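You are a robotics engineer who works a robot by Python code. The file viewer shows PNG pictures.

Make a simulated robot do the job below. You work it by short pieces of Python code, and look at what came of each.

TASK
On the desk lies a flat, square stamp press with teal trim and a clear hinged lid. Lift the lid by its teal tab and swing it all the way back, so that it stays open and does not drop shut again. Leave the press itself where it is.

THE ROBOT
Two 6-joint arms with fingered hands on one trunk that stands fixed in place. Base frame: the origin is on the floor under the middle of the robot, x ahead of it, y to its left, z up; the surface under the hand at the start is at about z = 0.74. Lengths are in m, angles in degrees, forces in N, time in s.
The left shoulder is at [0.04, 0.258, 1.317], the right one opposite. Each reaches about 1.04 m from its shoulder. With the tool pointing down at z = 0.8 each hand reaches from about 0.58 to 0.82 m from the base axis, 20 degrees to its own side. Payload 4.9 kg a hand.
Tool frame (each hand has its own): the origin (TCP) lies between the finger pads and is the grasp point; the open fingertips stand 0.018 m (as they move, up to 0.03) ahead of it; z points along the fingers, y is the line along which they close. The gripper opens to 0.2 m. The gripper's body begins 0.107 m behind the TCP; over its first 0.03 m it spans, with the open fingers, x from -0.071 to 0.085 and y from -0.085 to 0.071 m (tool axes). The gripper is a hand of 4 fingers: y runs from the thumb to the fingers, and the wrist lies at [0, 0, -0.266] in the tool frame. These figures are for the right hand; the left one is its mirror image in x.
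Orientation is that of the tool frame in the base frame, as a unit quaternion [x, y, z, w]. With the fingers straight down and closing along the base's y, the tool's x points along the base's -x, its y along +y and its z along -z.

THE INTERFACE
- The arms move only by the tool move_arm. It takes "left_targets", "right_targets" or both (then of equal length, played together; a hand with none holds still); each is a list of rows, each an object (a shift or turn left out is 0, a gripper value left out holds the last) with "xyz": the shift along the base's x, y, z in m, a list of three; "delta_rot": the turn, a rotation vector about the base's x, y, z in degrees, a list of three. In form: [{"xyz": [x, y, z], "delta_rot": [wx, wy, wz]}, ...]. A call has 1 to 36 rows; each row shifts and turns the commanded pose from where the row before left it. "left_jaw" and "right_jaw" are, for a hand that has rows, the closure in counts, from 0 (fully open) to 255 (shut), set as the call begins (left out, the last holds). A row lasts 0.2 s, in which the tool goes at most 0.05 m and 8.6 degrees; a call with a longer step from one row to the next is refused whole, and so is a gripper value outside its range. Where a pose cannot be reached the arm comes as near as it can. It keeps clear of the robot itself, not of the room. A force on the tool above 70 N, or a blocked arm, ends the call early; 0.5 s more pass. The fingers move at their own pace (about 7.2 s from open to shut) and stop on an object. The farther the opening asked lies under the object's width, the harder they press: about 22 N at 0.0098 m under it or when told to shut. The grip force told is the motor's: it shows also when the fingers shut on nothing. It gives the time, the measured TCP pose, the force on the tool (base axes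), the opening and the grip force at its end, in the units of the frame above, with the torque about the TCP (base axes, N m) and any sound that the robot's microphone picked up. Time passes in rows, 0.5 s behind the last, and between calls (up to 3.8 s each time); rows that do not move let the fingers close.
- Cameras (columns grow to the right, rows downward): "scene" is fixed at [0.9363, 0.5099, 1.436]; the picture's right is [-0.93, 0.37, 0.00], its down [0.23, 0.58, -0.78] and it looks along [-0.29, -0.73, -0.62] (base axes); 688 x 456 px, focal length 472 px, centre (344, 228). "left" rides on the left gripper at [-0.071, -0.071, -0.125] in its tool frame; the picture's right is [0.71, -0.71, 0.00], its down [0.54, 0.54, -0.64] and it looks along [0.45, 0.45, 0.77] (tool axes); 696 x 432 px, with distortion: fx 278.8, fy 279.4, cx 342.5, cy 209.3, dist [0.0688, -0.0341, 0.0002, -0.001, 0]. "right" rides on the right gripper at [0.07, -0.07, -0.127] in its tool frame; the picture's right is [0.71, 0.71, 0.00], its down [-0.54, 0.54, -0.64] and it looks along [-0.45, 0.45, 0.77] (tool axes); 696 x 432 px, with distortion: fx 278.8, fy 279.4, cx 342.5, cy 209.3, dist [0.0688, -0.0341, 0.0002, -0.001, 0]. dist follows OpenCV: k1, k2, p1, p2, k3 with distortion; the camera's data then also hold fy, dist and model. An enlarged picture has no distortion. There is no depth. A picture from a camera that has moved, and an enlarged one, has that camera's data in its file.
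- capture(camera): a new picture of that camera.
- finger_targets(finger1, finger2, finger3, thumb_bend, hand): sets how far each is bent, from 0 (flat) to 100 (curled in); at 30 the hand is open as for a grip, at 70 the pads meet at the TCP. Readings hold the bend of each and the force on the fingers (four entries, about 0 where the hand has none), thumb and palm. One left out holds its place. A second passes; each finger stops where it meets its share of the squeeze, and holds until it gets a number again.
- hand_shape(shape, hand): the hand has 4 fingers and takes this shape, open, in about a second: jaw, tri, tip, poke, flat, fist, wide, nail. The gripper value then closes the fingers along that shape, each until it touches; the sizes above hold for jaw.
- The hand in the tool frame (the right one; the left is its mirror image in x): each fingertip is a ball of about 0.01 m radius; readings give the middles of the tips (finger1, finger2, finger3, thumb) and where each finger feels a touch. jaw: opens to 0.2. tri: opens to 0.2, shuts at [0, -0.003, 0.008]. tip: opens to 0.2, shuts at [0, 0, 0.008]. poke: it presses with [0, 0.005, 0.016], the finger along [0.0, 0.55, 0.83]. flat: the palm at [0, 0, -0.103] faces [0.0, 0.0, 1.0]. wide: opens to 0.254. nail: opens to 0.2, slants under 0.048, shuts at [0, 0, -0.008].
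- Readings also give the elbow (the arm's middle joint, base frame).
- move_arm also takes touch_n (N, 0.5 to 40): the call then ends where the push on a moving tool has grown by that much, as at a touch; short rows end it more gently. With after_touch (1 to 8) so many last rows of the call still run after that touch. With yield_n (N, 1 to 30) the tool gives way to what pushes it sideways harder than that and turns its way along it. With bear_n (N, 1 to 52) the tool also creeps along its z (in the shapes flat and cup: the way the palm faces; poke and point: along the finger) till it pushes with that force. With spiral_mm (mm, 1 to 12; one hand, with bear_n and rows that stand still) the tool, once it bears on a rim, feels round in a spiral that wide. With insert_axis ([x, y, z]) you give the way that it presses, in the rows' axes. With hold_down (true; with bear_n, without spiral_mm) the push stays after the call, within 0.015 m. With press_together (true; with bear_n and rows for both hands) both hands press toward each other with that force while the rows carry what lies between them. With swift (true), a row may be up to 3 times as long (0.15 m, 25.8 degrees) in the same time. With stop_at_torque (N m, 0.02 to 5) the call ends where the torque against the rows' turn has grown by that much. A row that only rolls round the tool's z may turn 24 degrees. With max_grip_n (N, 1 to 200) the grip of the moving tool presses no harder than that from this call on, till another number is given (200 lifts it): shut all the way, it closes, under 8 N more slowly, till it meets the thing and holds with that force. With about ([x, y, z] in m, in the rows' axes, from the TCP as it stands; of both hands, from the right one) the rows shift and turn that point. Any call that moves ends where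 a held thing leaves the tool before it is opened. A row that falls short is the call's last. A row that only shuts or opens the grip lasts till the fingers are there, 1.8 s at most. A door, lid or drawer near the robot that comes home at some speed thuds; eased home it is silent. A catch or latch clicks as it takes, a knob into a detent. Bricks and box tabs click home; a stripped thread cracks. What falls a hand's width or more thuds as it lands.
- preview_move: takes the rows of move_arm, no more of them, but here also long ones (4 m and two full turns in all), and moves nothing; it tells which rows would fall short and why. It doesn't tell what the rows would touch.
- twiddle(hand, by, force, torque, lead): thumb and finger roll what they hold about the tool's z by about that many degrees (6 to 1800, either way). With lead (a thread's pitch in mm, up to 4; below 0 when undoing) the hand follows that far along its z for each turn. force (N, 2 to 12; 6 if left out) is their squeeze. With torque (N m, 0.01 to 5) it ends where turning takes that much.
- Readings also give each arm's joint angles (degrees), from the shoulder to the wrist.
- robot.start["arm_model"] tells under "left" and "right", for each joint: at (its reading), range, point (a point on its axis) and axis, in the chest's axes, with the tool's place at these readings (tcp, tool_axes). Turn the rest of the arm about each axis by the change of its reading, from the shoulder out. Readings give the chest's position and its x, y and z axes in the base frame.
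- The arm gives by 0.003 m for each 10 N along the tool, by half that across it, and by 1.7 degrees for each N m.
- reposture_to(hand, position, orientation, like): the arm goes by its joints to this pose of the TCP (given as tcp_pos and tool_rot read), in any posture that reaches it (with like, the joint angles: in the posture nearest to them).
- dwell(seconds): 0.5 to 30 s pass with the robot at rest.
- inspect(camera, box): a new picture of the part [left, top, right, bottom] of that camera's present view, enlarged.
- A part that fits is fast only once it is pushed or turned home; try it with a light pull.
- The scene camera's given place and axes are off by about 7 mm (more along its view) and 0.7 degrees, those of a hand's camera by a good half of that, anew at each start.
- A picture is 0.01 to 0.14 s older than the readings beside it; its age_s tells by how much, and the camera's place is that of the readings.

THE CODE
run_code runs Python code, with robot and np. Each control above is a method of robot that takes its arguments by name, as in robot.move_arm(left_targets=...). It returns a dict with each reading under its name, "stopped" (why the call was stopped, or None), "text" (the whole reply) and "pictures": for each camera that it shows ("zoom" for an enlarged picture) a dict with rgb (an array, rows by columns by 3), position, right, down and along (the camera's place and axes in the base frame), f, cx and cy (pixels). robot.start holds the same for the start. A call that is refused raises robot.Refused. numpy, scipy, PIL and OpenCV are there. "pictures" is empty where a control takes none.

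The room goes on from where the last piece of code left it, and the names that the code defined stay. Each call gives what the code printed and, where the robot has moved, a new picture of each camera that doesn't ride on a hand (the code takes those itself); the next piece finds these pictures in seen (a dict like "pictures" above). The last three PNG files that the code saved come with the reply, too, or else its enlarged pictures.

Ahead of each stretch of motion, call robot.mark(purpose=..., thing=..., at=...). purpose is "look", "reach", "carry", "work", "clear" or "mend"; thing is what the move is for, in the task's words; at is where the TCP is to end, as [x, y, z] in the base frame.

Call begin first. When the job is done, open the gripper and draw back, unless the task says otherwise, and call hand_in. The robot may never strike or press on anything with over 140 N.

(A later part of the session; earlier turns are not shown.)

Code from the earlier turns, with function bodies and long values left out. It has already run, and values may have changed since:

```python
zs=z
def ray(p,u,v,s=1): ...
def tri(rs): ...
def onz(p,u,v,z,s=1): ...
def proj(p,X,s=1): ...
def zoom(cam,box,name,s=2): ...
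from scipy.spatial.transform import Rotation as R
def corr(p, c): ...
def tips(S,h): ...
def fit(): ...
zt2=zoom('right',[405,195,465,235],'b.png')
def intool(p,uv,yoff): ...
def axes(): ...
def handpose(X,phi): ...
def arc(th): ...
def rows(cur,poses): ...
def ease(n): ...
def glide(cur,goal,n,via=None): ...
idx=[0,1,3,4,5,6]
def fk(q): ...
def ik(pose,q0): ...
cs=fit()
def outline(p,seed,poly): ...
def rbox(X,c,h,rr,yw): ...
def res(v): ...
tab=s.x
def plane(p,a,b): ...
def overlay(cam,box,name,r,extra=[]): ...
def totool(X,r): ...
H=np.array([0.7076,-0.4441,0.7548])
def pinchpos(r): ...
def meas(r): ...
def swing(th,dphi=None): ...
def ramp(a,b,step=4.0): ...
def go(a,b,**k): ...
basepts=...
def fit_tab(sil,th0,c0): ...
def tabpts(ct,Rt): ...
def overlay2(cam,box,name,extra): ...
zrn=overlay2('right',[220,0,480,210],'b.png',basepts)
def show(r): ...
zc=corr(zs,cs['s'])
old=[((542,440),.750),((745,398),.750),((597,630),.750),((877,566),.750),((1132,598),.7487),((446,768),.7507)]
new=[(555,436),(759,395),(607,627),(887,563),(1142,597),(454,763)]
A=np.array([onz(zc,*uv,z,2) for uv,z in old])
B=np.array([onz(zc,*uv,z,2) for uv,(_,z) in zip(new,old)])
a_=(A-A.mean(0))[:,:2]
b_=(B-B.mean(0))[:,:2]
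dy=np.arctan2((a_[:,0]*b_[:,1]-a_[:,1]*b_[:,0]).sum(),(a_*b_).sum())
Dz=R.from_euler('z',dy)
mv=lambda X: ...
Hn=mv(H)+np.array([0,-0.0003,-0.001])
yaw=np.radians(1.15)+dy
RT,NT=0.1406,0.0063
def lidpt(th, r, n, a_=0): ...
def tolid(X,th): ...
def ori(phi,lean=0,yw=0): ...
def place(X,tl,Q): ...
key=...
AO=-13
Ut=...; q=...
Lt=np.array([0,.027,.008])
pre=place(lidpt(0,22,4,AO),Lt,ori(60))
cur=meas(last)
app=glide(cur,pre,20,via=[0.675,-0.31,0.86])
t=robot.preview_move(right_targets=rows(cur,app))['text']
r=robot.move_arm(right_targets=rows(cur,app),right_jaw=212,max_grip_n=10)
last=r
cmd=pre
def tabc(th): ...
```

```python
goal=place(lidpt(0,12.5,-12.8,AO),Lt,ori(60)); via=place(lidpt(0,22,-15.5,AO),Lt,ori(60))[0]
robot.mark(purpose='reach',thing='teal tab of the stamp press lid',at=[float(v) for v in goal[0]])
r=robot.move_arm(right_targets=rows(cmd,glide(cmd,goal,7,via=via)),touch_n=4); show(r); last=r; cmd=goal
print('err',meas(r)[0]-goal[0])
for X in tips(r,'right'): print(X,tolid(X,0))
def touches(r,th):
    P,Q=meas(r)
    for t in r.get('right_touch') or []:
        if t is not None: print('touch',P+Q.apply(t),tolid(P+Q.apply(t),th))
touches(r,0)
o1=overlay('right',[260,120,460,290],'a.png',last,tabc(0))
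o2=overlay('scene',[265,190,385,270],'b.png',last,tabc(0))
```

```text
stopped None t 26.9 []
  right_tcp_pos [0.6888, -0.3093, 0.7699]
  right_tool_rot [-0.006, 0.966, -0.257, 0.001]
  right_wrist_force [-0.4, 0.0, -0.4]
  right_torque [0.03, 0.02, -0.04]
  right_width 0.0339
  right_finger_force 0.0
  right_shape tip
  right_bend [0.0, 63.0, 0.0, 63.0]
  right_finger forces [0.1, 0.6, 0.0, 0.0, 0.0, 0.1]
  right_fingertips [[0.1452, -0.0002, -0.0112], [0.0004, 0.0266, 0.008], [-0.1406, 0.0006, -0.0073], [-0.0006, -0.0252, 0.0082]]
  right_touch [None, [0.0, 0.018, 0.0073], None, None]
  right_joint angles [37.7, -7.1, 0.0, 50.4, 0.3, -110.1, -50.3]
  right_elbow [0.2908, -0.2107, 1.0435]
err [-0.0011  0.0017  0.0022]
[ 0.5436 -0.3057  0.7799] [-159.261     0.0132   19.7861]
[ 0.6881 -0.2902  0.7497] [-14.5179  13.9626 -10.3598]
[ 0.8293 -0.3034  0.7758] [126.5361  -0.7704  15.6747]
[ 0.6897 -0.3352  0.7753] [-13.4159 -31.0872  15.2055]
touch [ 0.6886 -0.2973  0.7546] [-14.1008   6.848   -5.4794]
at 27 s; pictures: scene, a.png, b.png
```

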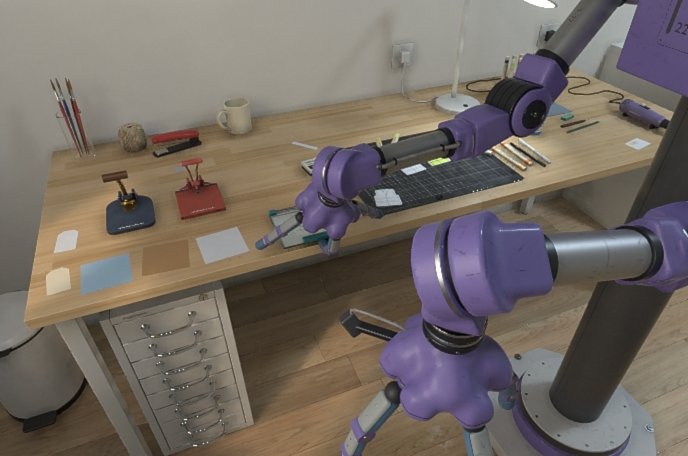

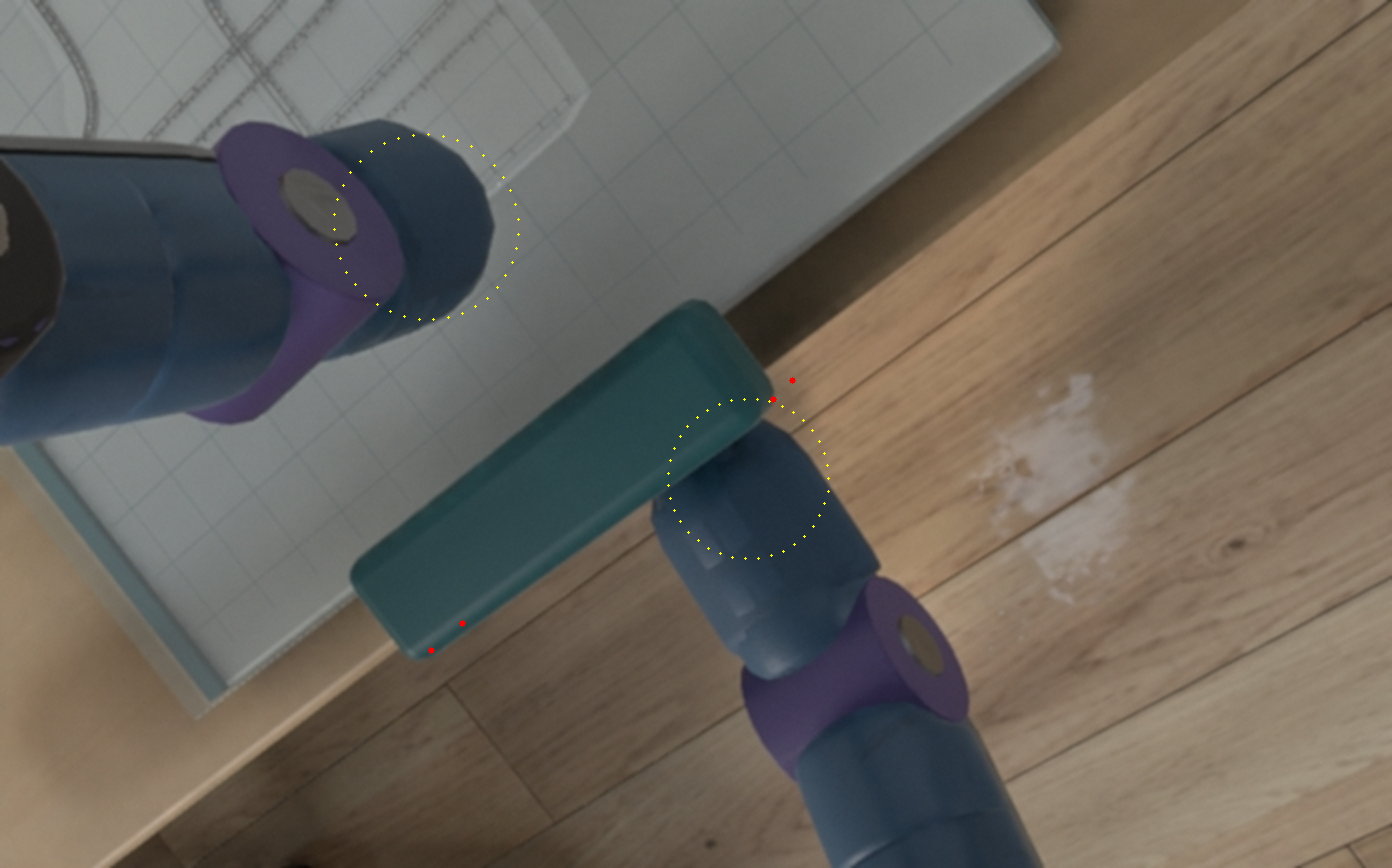

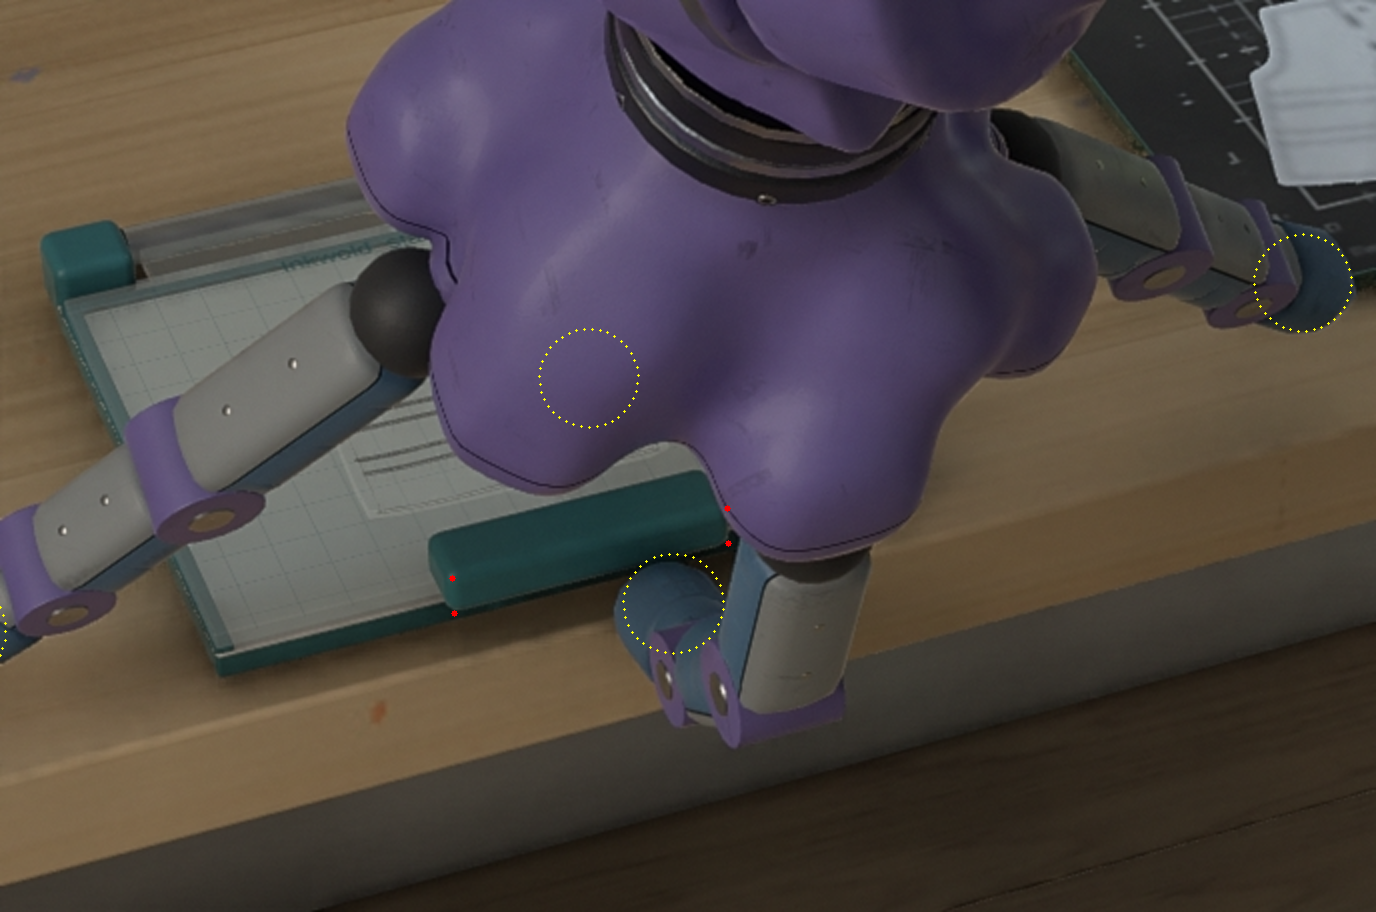

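```python
from scipy.interpolate import PchipInterpolator as PC
phiL=PC([0,28,55,90],[60,60,71,101])
def Lrn(th):
    t=np.radians(min(th,52)); o=np.array([5.2-0.7*min(1,th/3),-7.9])
    return 7.3+o[0]*np.cos(t)+o[1]*np.sin(t), -4.9-o[0]*np.sin(t)+o[1]*np.cos(t)
def lift(th): return place(lidpt(th,*Lrn(th),AO),Lt,ori(float(phiL(th))))
print(lift(0)[0]-cmd[0],Lrn(25),Lrn(52))
robot.mark(purpose='work',thing='lid of the stamp press, by its teal tab',at=[float(v) for v in lift(28)[0]])
r=robot.move_arm(right_targets=rows(cmd,[lift(x) for x in ramp(0,28,3.5)])); show(r); last=r; cmd=lift(28)
print('err',meas(r)[0]-cmd[0])
for X in tips(r,'right')[1::2]: print(X,tolid(X,28))
touches(r,28)
basen=[mv(X) for X in basepts]
o1=overlay('right',[260,120,460,290],'a.png',last,tabc(28))
o2=overlay('scene',[255,175,385,262],'b.png',last,tabc(28)+basen)
```

```text
[0. 0. 0.] (np.float64(8.039700773913399), np.float64(-13.961613695422681)) (np.float64(3.8451916854723587), np.float64(-13.30977404630295))
stopped None t 29.2 []
  right_tcp_pos [0.6905, -0.33, 0.8396]
  right_tool_rot [-0.007, 0.966, -0.257, 0.001]
  right_wrist_force [0.4, 0.2, 0.3]
  right_torque [0.02, 0.01, 0.02]
  right_width 0.0338
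  right_finger_force 0.1
  right_shape tip
  right_bend [0.0, 64.0, 0.0, 63.0]
  right_finger forces [0.0, 0.3, 0.0, 0.0, 0.0, 0.0]
  right_fingertips [[0.1452, -0.0002, -0.0112], [-0.0006, 0.026, 0.0083], [-0.1406, 0.0006, -0.0073], [-0.0006, -0.0252, 0.0082]]
  right_touch [None, [-0.0003, 0.0173, 0.0053], None, None]
  right_joint angles [37.2, -5.9, 0.0, 61.4, 7.4, -122.4, -50.4]
  right_elbow [0.2857, -0.22, 1.0405]
err [ 0.0004 -0.0003  0.0026]
[ 0.6908 -0.3116  0.8195] [-12.0803   7.8232 -10.8346]
[ 0.6915 -0.3559  0.845 ] [-11.8805 -19.3783  32.5415]
touch [ 0.6906 -0.3176  0.8264] [-12.3473   5.7244  -1.8734]
at 29 s; pictures: scene, a.png, b.png
```

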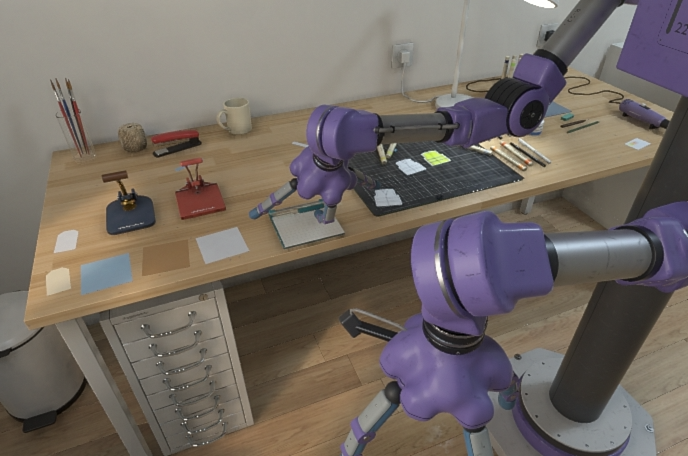

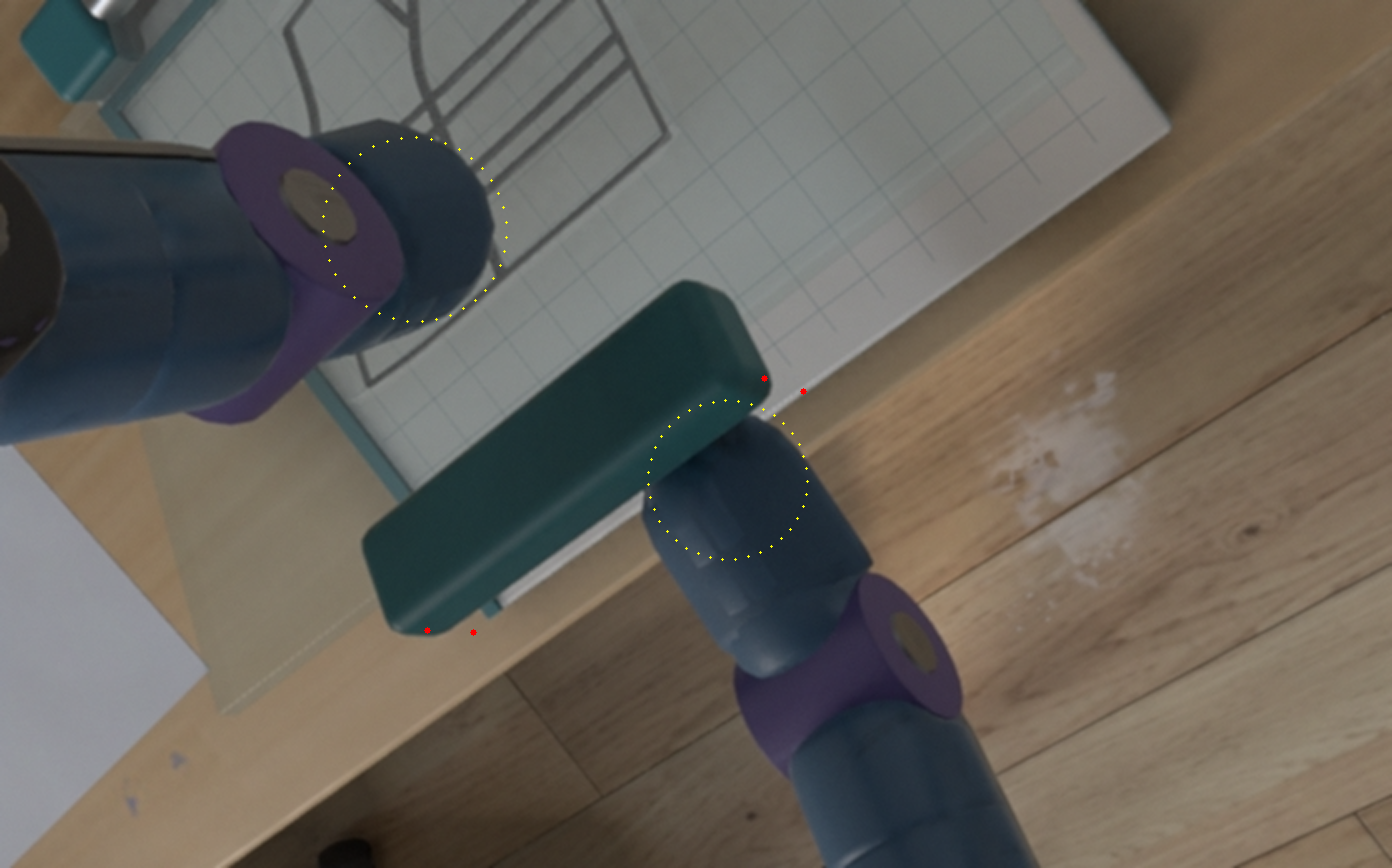

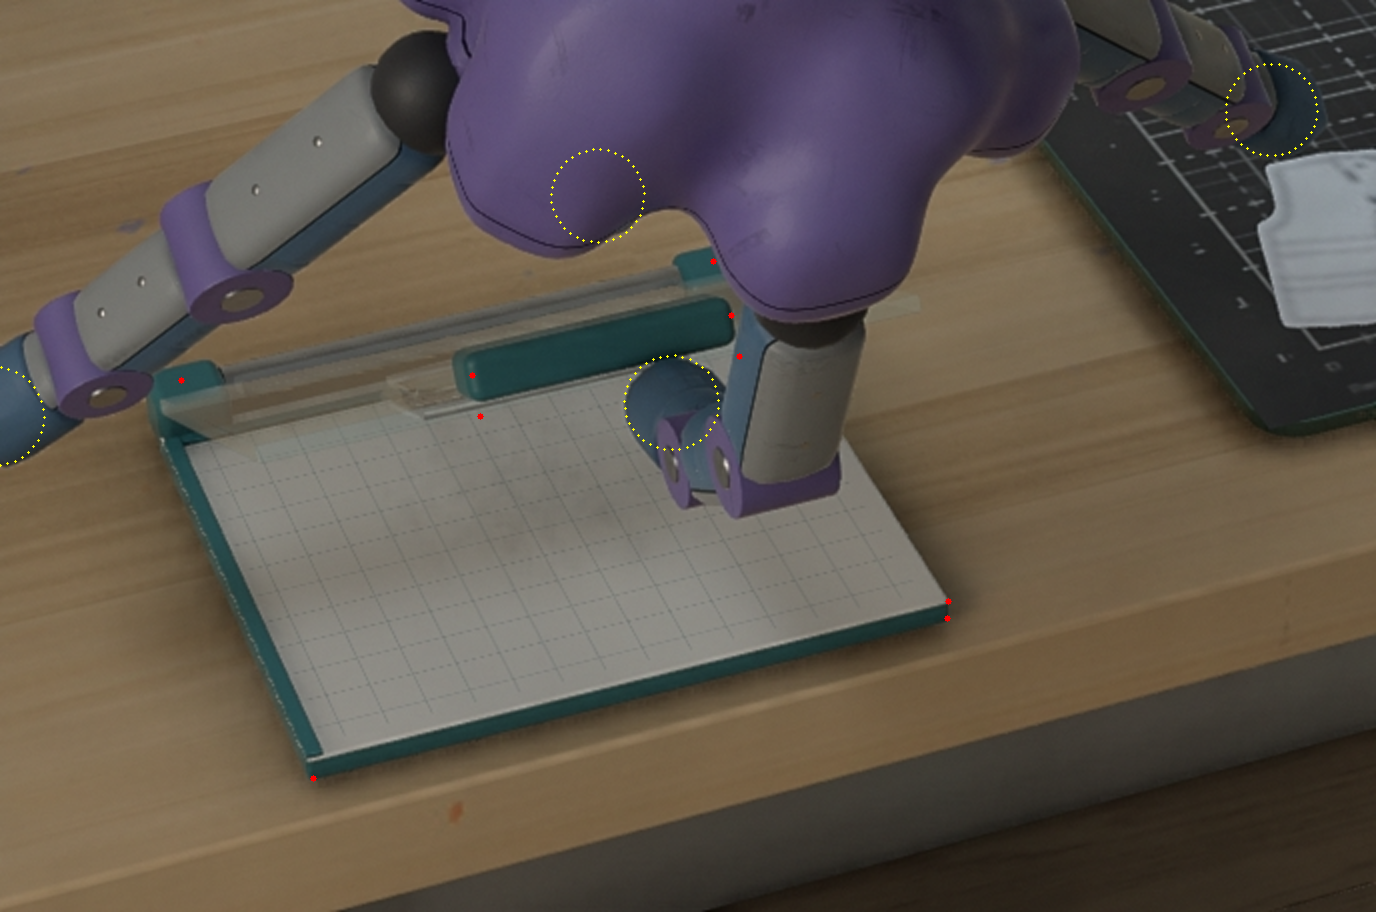

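```python
Ut=np.array([0,-.020,.008]); bias=np.array([0,0,0.0023])
phiU=PC([97,112,140,158,171],[101,103,99,94,90]); leanU=PC([97,125,150,171],[0,3,5.5,6.2]); ywU=PC([97,135,171],[0,-7,-15])
def Urn(th):
    e=np.radians(min(0,float(phiU(th))-th+25))
    return np.array([5.4,2.9])+12.3*np.array([-np.sin(e),np.cos(e)])-8*np.array([np.cos(e),np.sin(e)])
def lower(th):
    P,Q=place(lidpt(th,*Urn(th),AO),Ut,ori(float(phiU(th)),float(leanU(th)),float(ywU(th)))); return P-bias,Q
jump=lower(97)[0]-lift(90)[0]; print('jump',jump)
def path(s):   # s: lid angle once it leans on the thumb
    w=np.clip((s-89)/14,0,1)
    if s<=97: P,Q=lift(s-7); return P+w*jump,Q
    P,Q=lower(s); return P-(1-w)*jump,Q
ps=[path(s) for s in ramp(35,105,3.8)]
t=robot.preview_move(right_targets=rows(cmd,ps+[lower(x) for x in np.linspace(111,171,11)]))['text'];print(t); assert 'every row' in t
robot.mark(purpose='work',thing='lid of the stamp press, by its teal tab',at=[float(v) for v in ps[-1][0]])
r=robot.move_arm(right_targets=rows(cmd,ps),right_jaw=229); show(r); last=r; cmd=ps[-1]
print('err',meas(r)[0]-cmd[0])
for X in tips(r,'right')[1::2]: print(X,tolid(X,105))
touches(r,105)
o1=overlay('right',[260,120,460,290],'a.png',last,tabc(105))
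o2=overlay('scene',[225,140,405,260],'b.png',last,tabc(105)+basen)
```

```text
jump [-0.      0.001  -0.0034]
every row is in reach
right fingertips at the last pose, as now bent (base frame): [[0.556, -0.542, 0.76], [0.704, -0.553, 0.755], [0.831, -0.613, 0.785], [0.691, -0.603, 0.754]]
stopped stopped in row 18 (right hand): the held thing left the tool; the commanded pose is now the measured one t 33.2 []
  right_tcp_pos [0.6911, -0.4643, 0.9011]
  right_tool_rot [-0.006, 0.996, 0.091, 0.0]
  right_wrist_force [1.1, 0.2, 0.2]
  right_torque [0.0, 0.0, 0.0]
  right_width 0.0205
  right_finger_force 0.0
  right_shape tip
  right_bend [0.0, 67.0, 0.0, 66.0]
  right_finger forces [0.0, 0.1, 0.1, 0.1, 0.1, 0.0]
  right_fingertips [[0.1452, 0.0003, -0.0122], [-0.0001, 0.0183, 0.0081], [-0.1462, -0.0002, -0.0129], [0.0004, -0.0201, 0.0081]]
  right_joint angles [46.6, 23.7, 0.0, 54.1, 75.8, -132.9, -53.2]
  right_elbow [0.3112, -0.4068, 1.1053]
err [-0.0009  0.0191  0.0097]
[ 0.691  -0.4448  0.8965] [-13.3154  -2.7856 -43.1283]
[ 0.6909 -0.4826  0.8895] [-13.7533   0.2668  -4.8491]
at 33 s; pictures: scene, a.png, b.png
```

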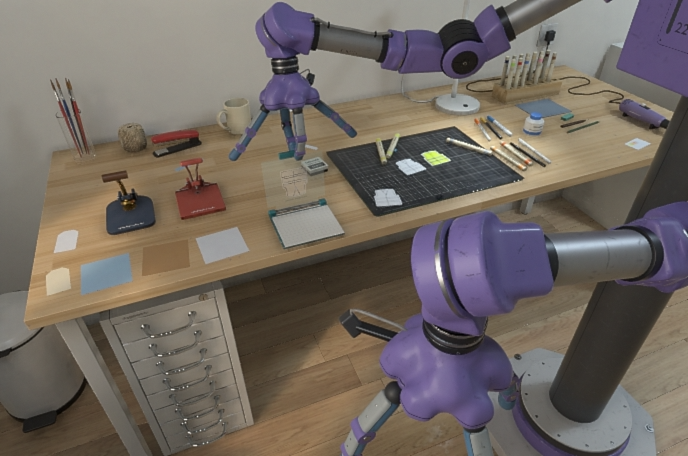

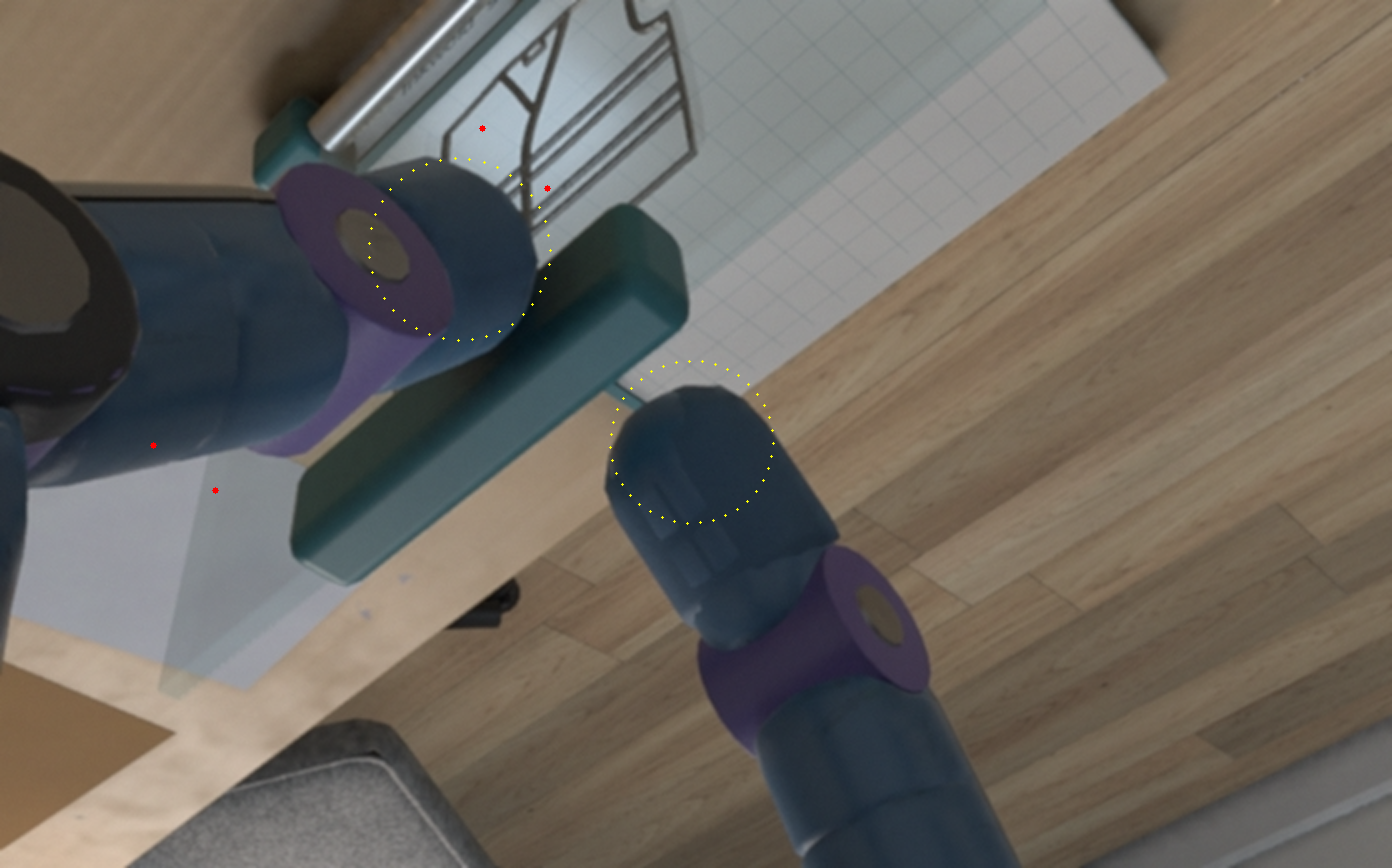

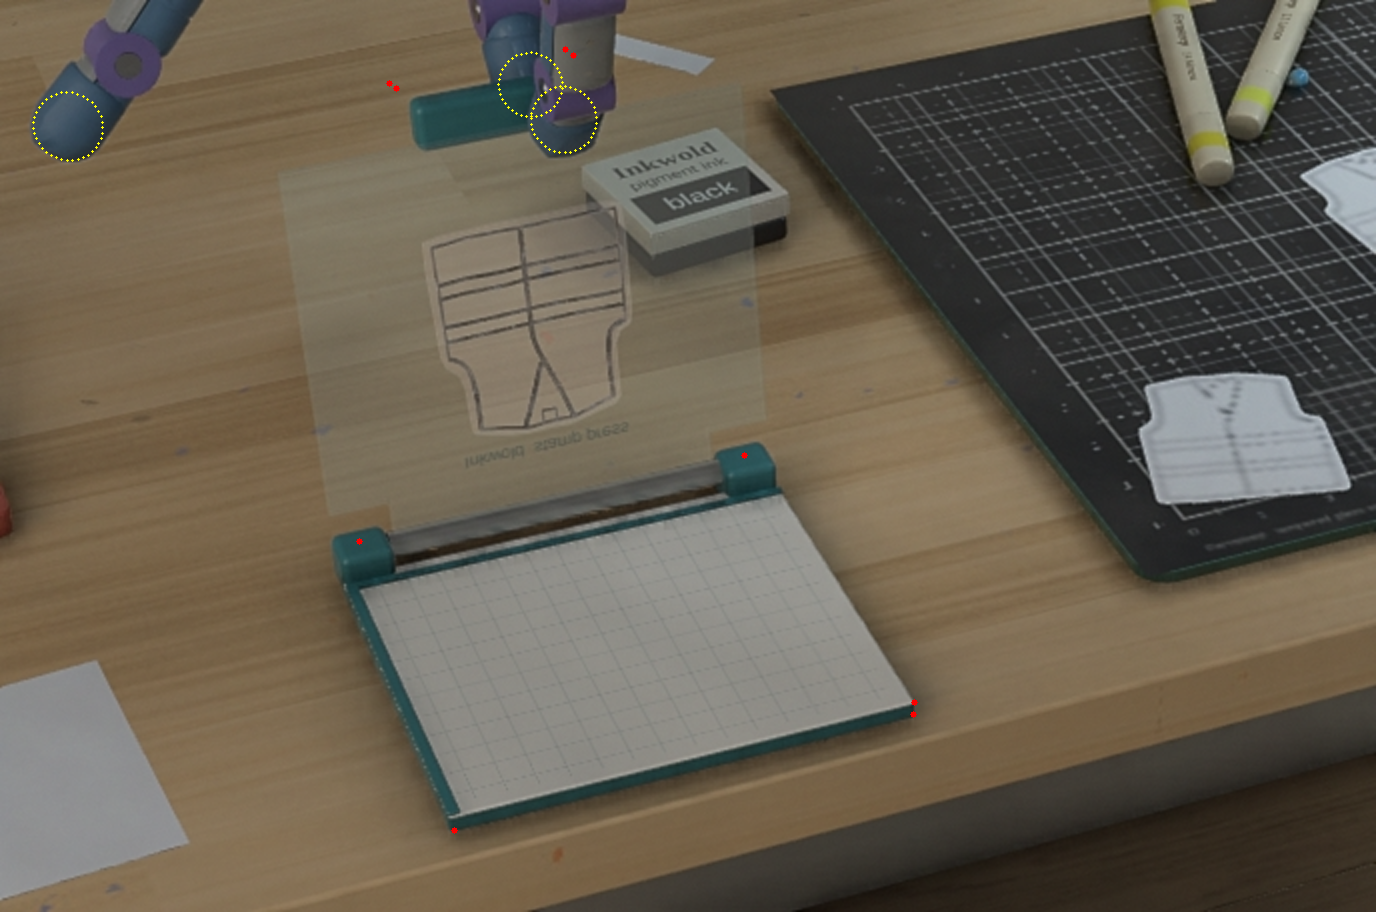

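```python
bias=np.zeros(3)
cur=meas(last); d0=cur[0]-lower(97)[0]; print(d0,tolid(tips(last,'right')[3],97))
ths=ramp(97,110,3.2); ps=[(lower(x)[0]+d0*(110-x)/13,lower(x)[1]) for x in ths]
robot.mark(purpose='work',thing='lid of the stamp press, by its teal tab',at=[float(v) for v in ps[-1][0]])
r=robot.move_arm(right_targets=rows(cur,ps)); show(r); last=r; cmd=ps[-1]
print('err',meas(r)[0]-cmd[0])
for X in tips(r,'right')[1::2]: print(X,tolid(X,110))
touches(r,110)
o1=overlay('right',[260,120,460,290],'a.png',last,tabc(110))
o2=overlay('scene',[225,130,405,255],'b.png',last,tabc(110)+basen)
```

```text
[-0.0004  0.0005  0.0013] [-13.7533  -1.3061  14.7417]
stopped None t 35.0 []
  right_tcp_pos [0.6914, -0.4952, 0.8888]
  right_tool_rot [0.014, 0.993, 0.113, 0.007]
  right_wrist_force [0.6, -0.3, -0.4]
  right_torque [0.02, -0.02, 0.01]
  right_width 0.0206
  right_finger_force 0.0
  right_shape tip
  right_bend [0.0, 67.0, 0.0, 66.0]
  right_finger forces [0.0, 0.0, 0.1, 0.0, 0.2, 0.0]
  right_fingertips [[0.1463, 0.0006, -0.0139], [-0.0001, 0.0183, 0.0081], [-0.1447, -0.0003, -0.0111], [0.0004, -0.0201, 0.0081]]
  right_joint angles [48.3, 26.5, 0.0, 47.5, 75.1, -126.6, -59.0]
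  right_elbow [0.3098, -0.4215, 1.1159]
err [-0.001  -0.0007  0.0004]
[ 0.6921 -0.4756  0.885 ] [-12.4921  -6.7458 -22.2097]
[ 0.6906 -0.5129  0.8764] [-14.3924  -2.0819  15.8619]
at 35 s; pictures: scene, a.png, b.png
```

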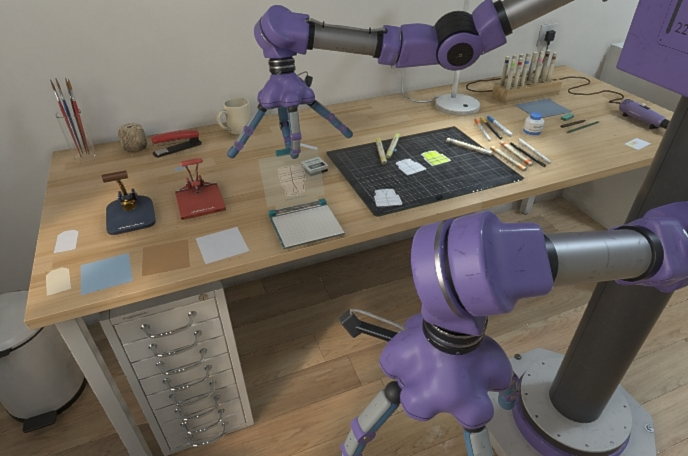

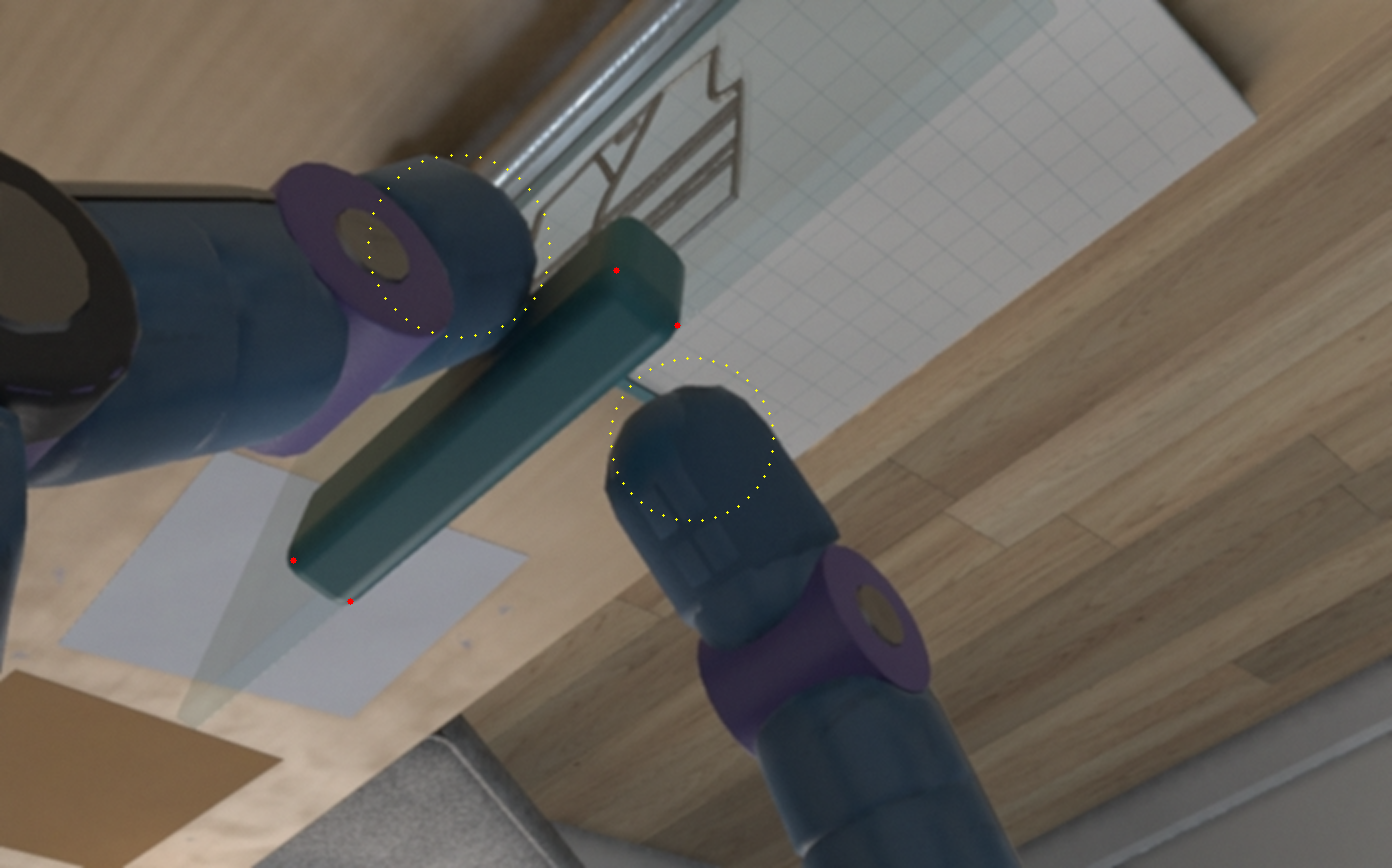

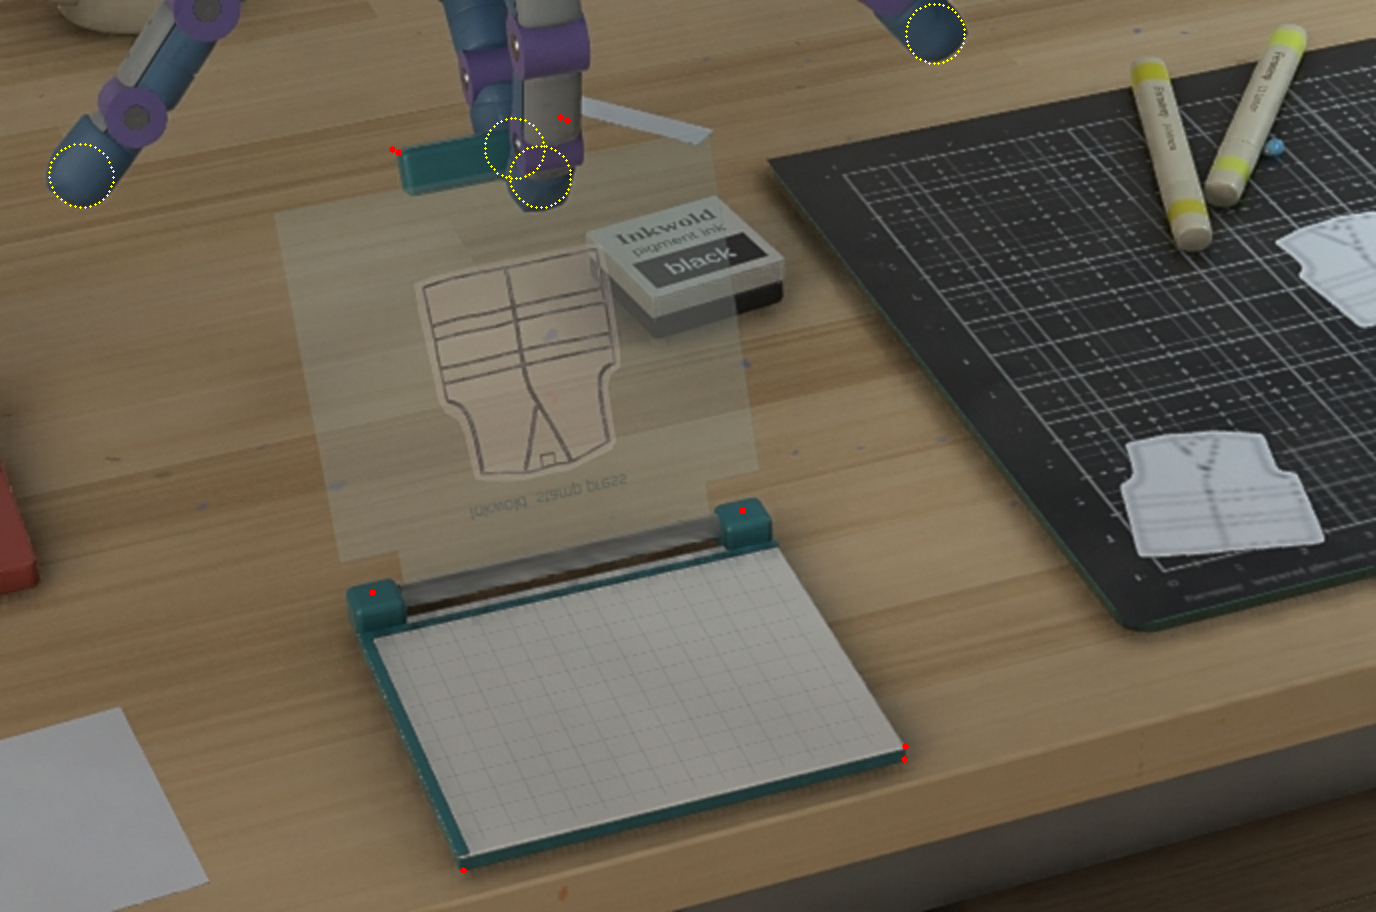

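```python
robot.mark(purpose='work',thing='lid of the stamp press, by its teal tab',at=[float(v) for v in lower(150)[0]])
r=robot.finger_targets(finger2=0,hand='right'); show(r); last=r
u=tolid(tips(r,'right')[3],110); print(u)
if abs(u[1]+2)<3 and abs(u[2]-15.5)<4:
    ps=[lower(x) for x in ramp(110,150,3.5)]
    r=robot.move_arm(right_targets=rows(cmd,ps)); show(r); last=r; cmd=ps[-1]
    print('err',meas(r)[0]-cmd[0])
    for X in tips(r,'right'): print(X,tolid(X,150))
    touches(r,150)
o1=overlay('right',[260,100,480,290],'a.png',last,tabc(150))
o2=overlay('scene',[215,130,395,255],'b.png',last,tabc(150)+basen)
```

```text
stopped None t 36.3 []
  right_tcp_pos [0.6915, -0.495, 0.8888]
  right_tool_rot [0.014, 0.993, 0.113, 0.007]
  right_wrist_force [-0.2, -0.3, 0.3]
  right_mean force [0.0, -0.26, 0.01]
  right_torque [0.0, -0.03, -0.01]
  right_width 0.1341
  right_finger_force 0.1
  right_shape fingers
  right_bend [0.0, 57.0, 0.0, 66.0]
  right_finger forces [0.1, 0.0, 0.0, 0.1, 0.2, 0.0]
  right_fingertips [[0.1463, 0.0006, -0.0139], [0.0003, 0.0384, 0.0135], [-0.1447, -0.0003, -0.0111], [0.0004, -0.0201, 0.0081]]
  right_joint angles [48.3, 26.5, 0.0, 47.6, 75.1, -126.6, -59.0]
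  right_elbow [0.3098, -0.4215, 1.1159]
[-14.2904  -2.15    15.675 ]
stopped None t 39.6 []
  right_tcp_pos [0.694, -0.5641, 0.8143]
  right_tool_rot [0.084, 0.994, 0.06, 0.042]
  right_wrist_force [0.1, 0.8, -0.7]
  right_torque [0.0, 0.03, 0.0]
  right_width 0.1341
  right_finger_force 0.3
  right_shape fingers
  right_bend [0.0, 34.0, 0.0, 66.0]
  right_finger forces [0.0, 0.1, 0.1, 0.1, 0.5, 0.0]
  right_fingertips [[0.1463, 0.0006, -0.0139], [0.0, 0.0961, 0.0139], [-0.1447, -0.0003, -0.0111], [0.0004, -0.0201, 0.0081]]
  right_touch [None, None, None, [0.0009, -0.0167, -0.0027]]
  right_joint angles [47.9, 28.1, 0.0, 36.8, 59.0, -103.6, -70.6]
  right_elbow [0.307, -0.4328, 1.1214]
err [-0.0013 -0.0007 -0.0017]
[ 0.5491 -0.5399  0.8174] [-156.2024  -27.6758  -14.5316]
[ 0.7109 -0.4685  0.8127] [  6.3191 -90.4115 -45.3175]
[ 0.8351 -0.5905  0.8359] [129.2355  27.9845  -3.7242]
[ 0.6911 -0.5828  0.8037] [-14.6263   3.9132  19.4929]
touch [ 0.6902 -0.5806  0.8148] [-15.5541   7.536    8.7941]
at 40 s; pictures: scene, a.png, b.png
```

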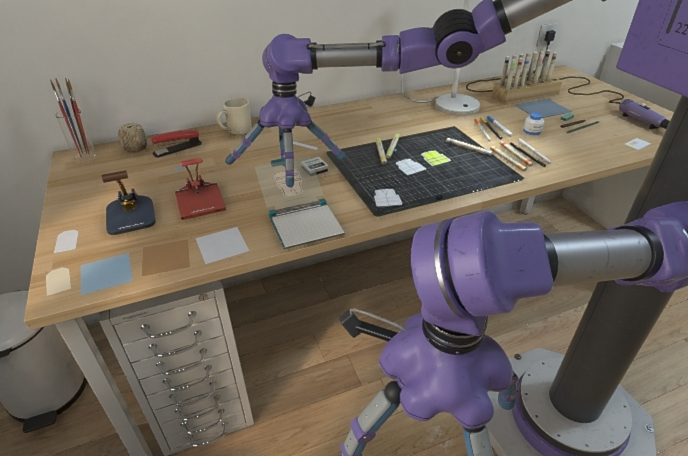

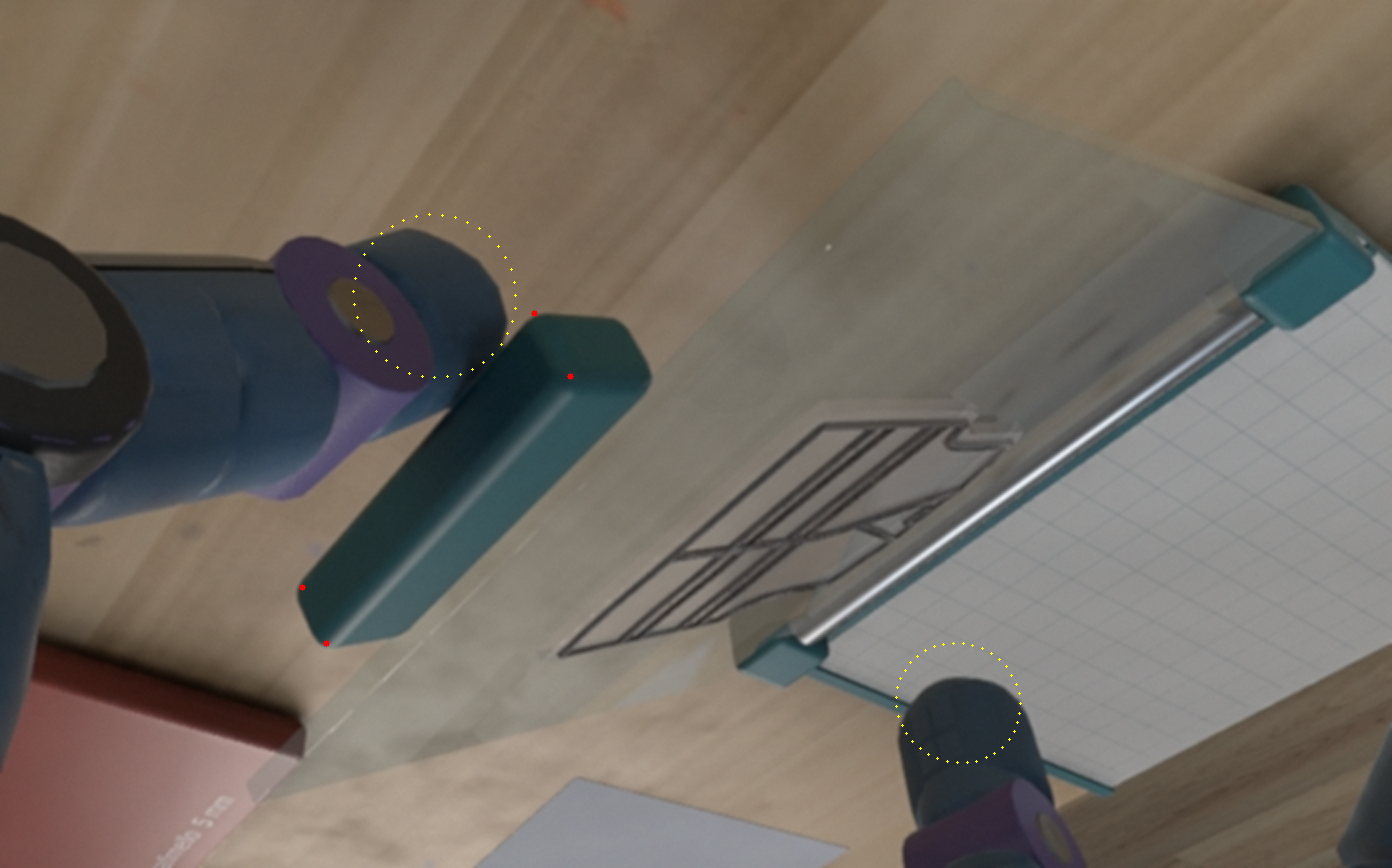

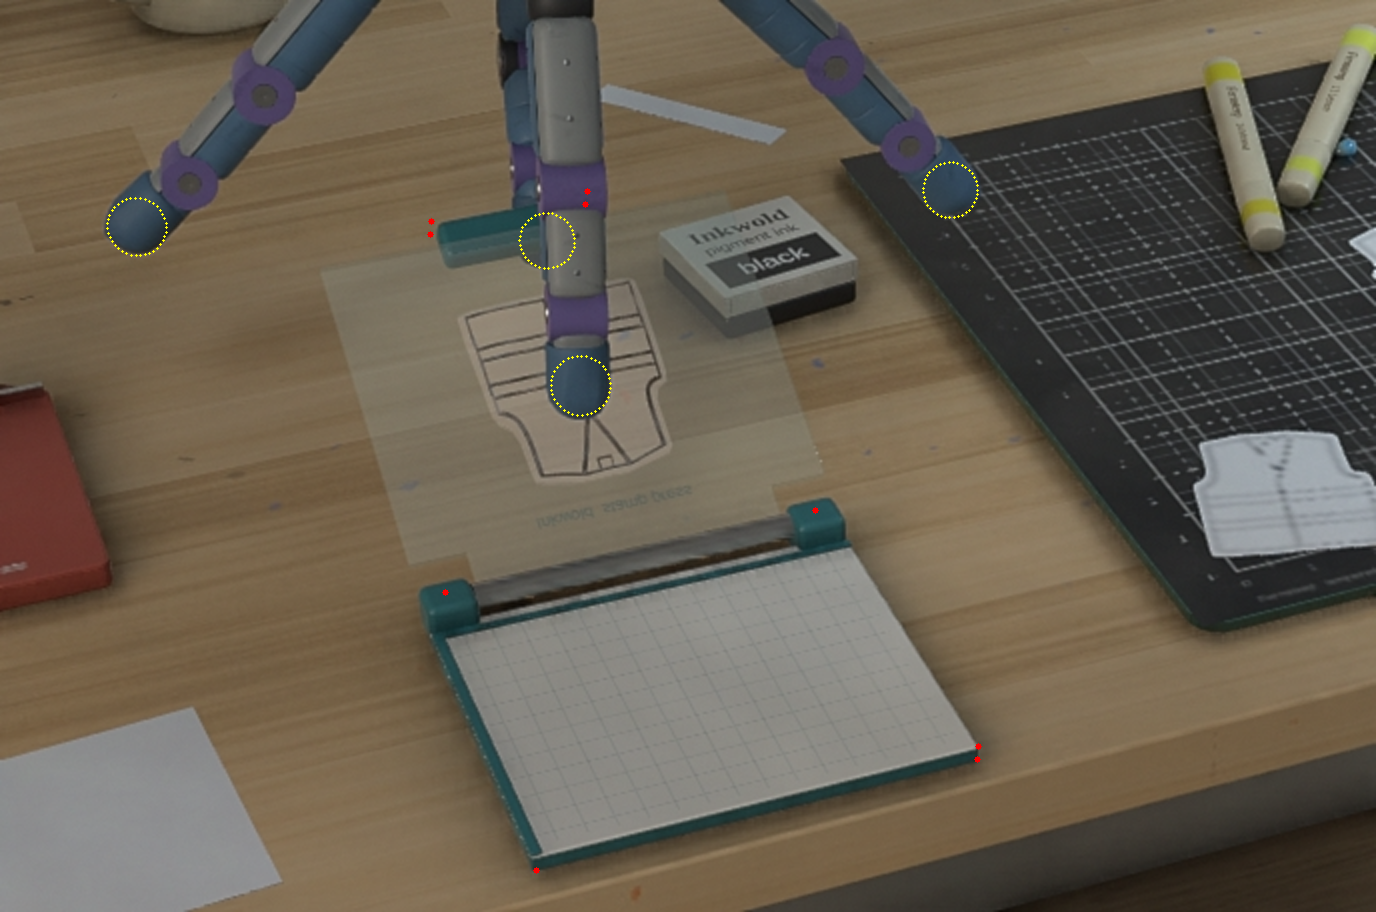

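```python
ps=[lower(x) for x in ramp(150,170,0.9)]
print(len(ps),ps[-1][0]+ps[-1][1].apply(Ut))
t=robot.preview_move(right_targets=rows(cmd,ps))['text'];print(t); assert 'every row' in t
robot.mark(purpose='work',thing='lid of the stamp press, by its teal tab',at=[float(v) for v in ps[-1][0]])
r=robot.move_arm(right_targets=rows(cmd,ps),touch_n=4); show(r); last=r; cmd=ps[-1]
print('err',meas(r)[0]-cmd[0])
for X in tips(r,'right'): print(X,tolid(X,170))
touches(r,170)
o1=overlay('right',[260,100,480,290],'a.png',last,tabc(170))
o2=overlay('scene',[215,130,395,255],'b.png',last,tabc(170)+basen)
```

```text
25 [ 0.6929 -0.5978  0.7576]
every row is in reach
right fingertips at the last pose, as now bent (base frame): [[0.555, -0.543, 0.765], [0.723, -0.485, 0.755], [0.835, -0.614, 0.792], [0.694, -0.598, 0.757]]
stopped None t 45.1 []
  right_tcp_pos [0.697, -0.5789, 0.766]
  right_tool_rot [0.121, 0.991, 0.011, 0.054]
  right_wrist_force [0.1, -0.9, -0.4]
  right_torque [-0.04, 0.01, -0.01]
  right_width 0.1342
  right_finger_force 0.3
  right_shape fingers
  right_bend [0.0, 10.0, 0.0, 66.0]
  right_finger forces [0.1, 0.0, 0.0, 0.1, 0.6, 0.1]
  right_fingertips [[0.1463, 0.0006, -0.0139], [-0.0001, 0.1388, -0.0094], [-0.1447, -0.0003, -0.0111], [-0.0003, -0.021, 0.0075]]
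  right_touch [None, None, None, [0.0012, -0.0147, 0.0015]]
  right_joint angles [48.8, 26.1, 0.0, 29.2, 46.9, -90.4, -72.8]
  right_elbow [0.3143, -0.4225, 1.1207]
err [ 0.0001 -0.0004 -0.0002]
[ 0.5545 -0.5432  0.7646] [-150.8569  -43.2128   -0.0581]
[ 0.7292 -0.4443  0.7802] [  24.9111 -136.0492  -32.2992]
[ 0.8353 -0.6142  0.7921] [129.2535  34.3967 -14.3621]
[ 0.6931 -0.5993  0.7578] [-12.8108  12.3149  16.5562]
touch [ 0.6925 -0.5929  0.7639] [-13.3452   7.03     9.5047]
at 45 s; pictures: scene, a.png, b.png
```

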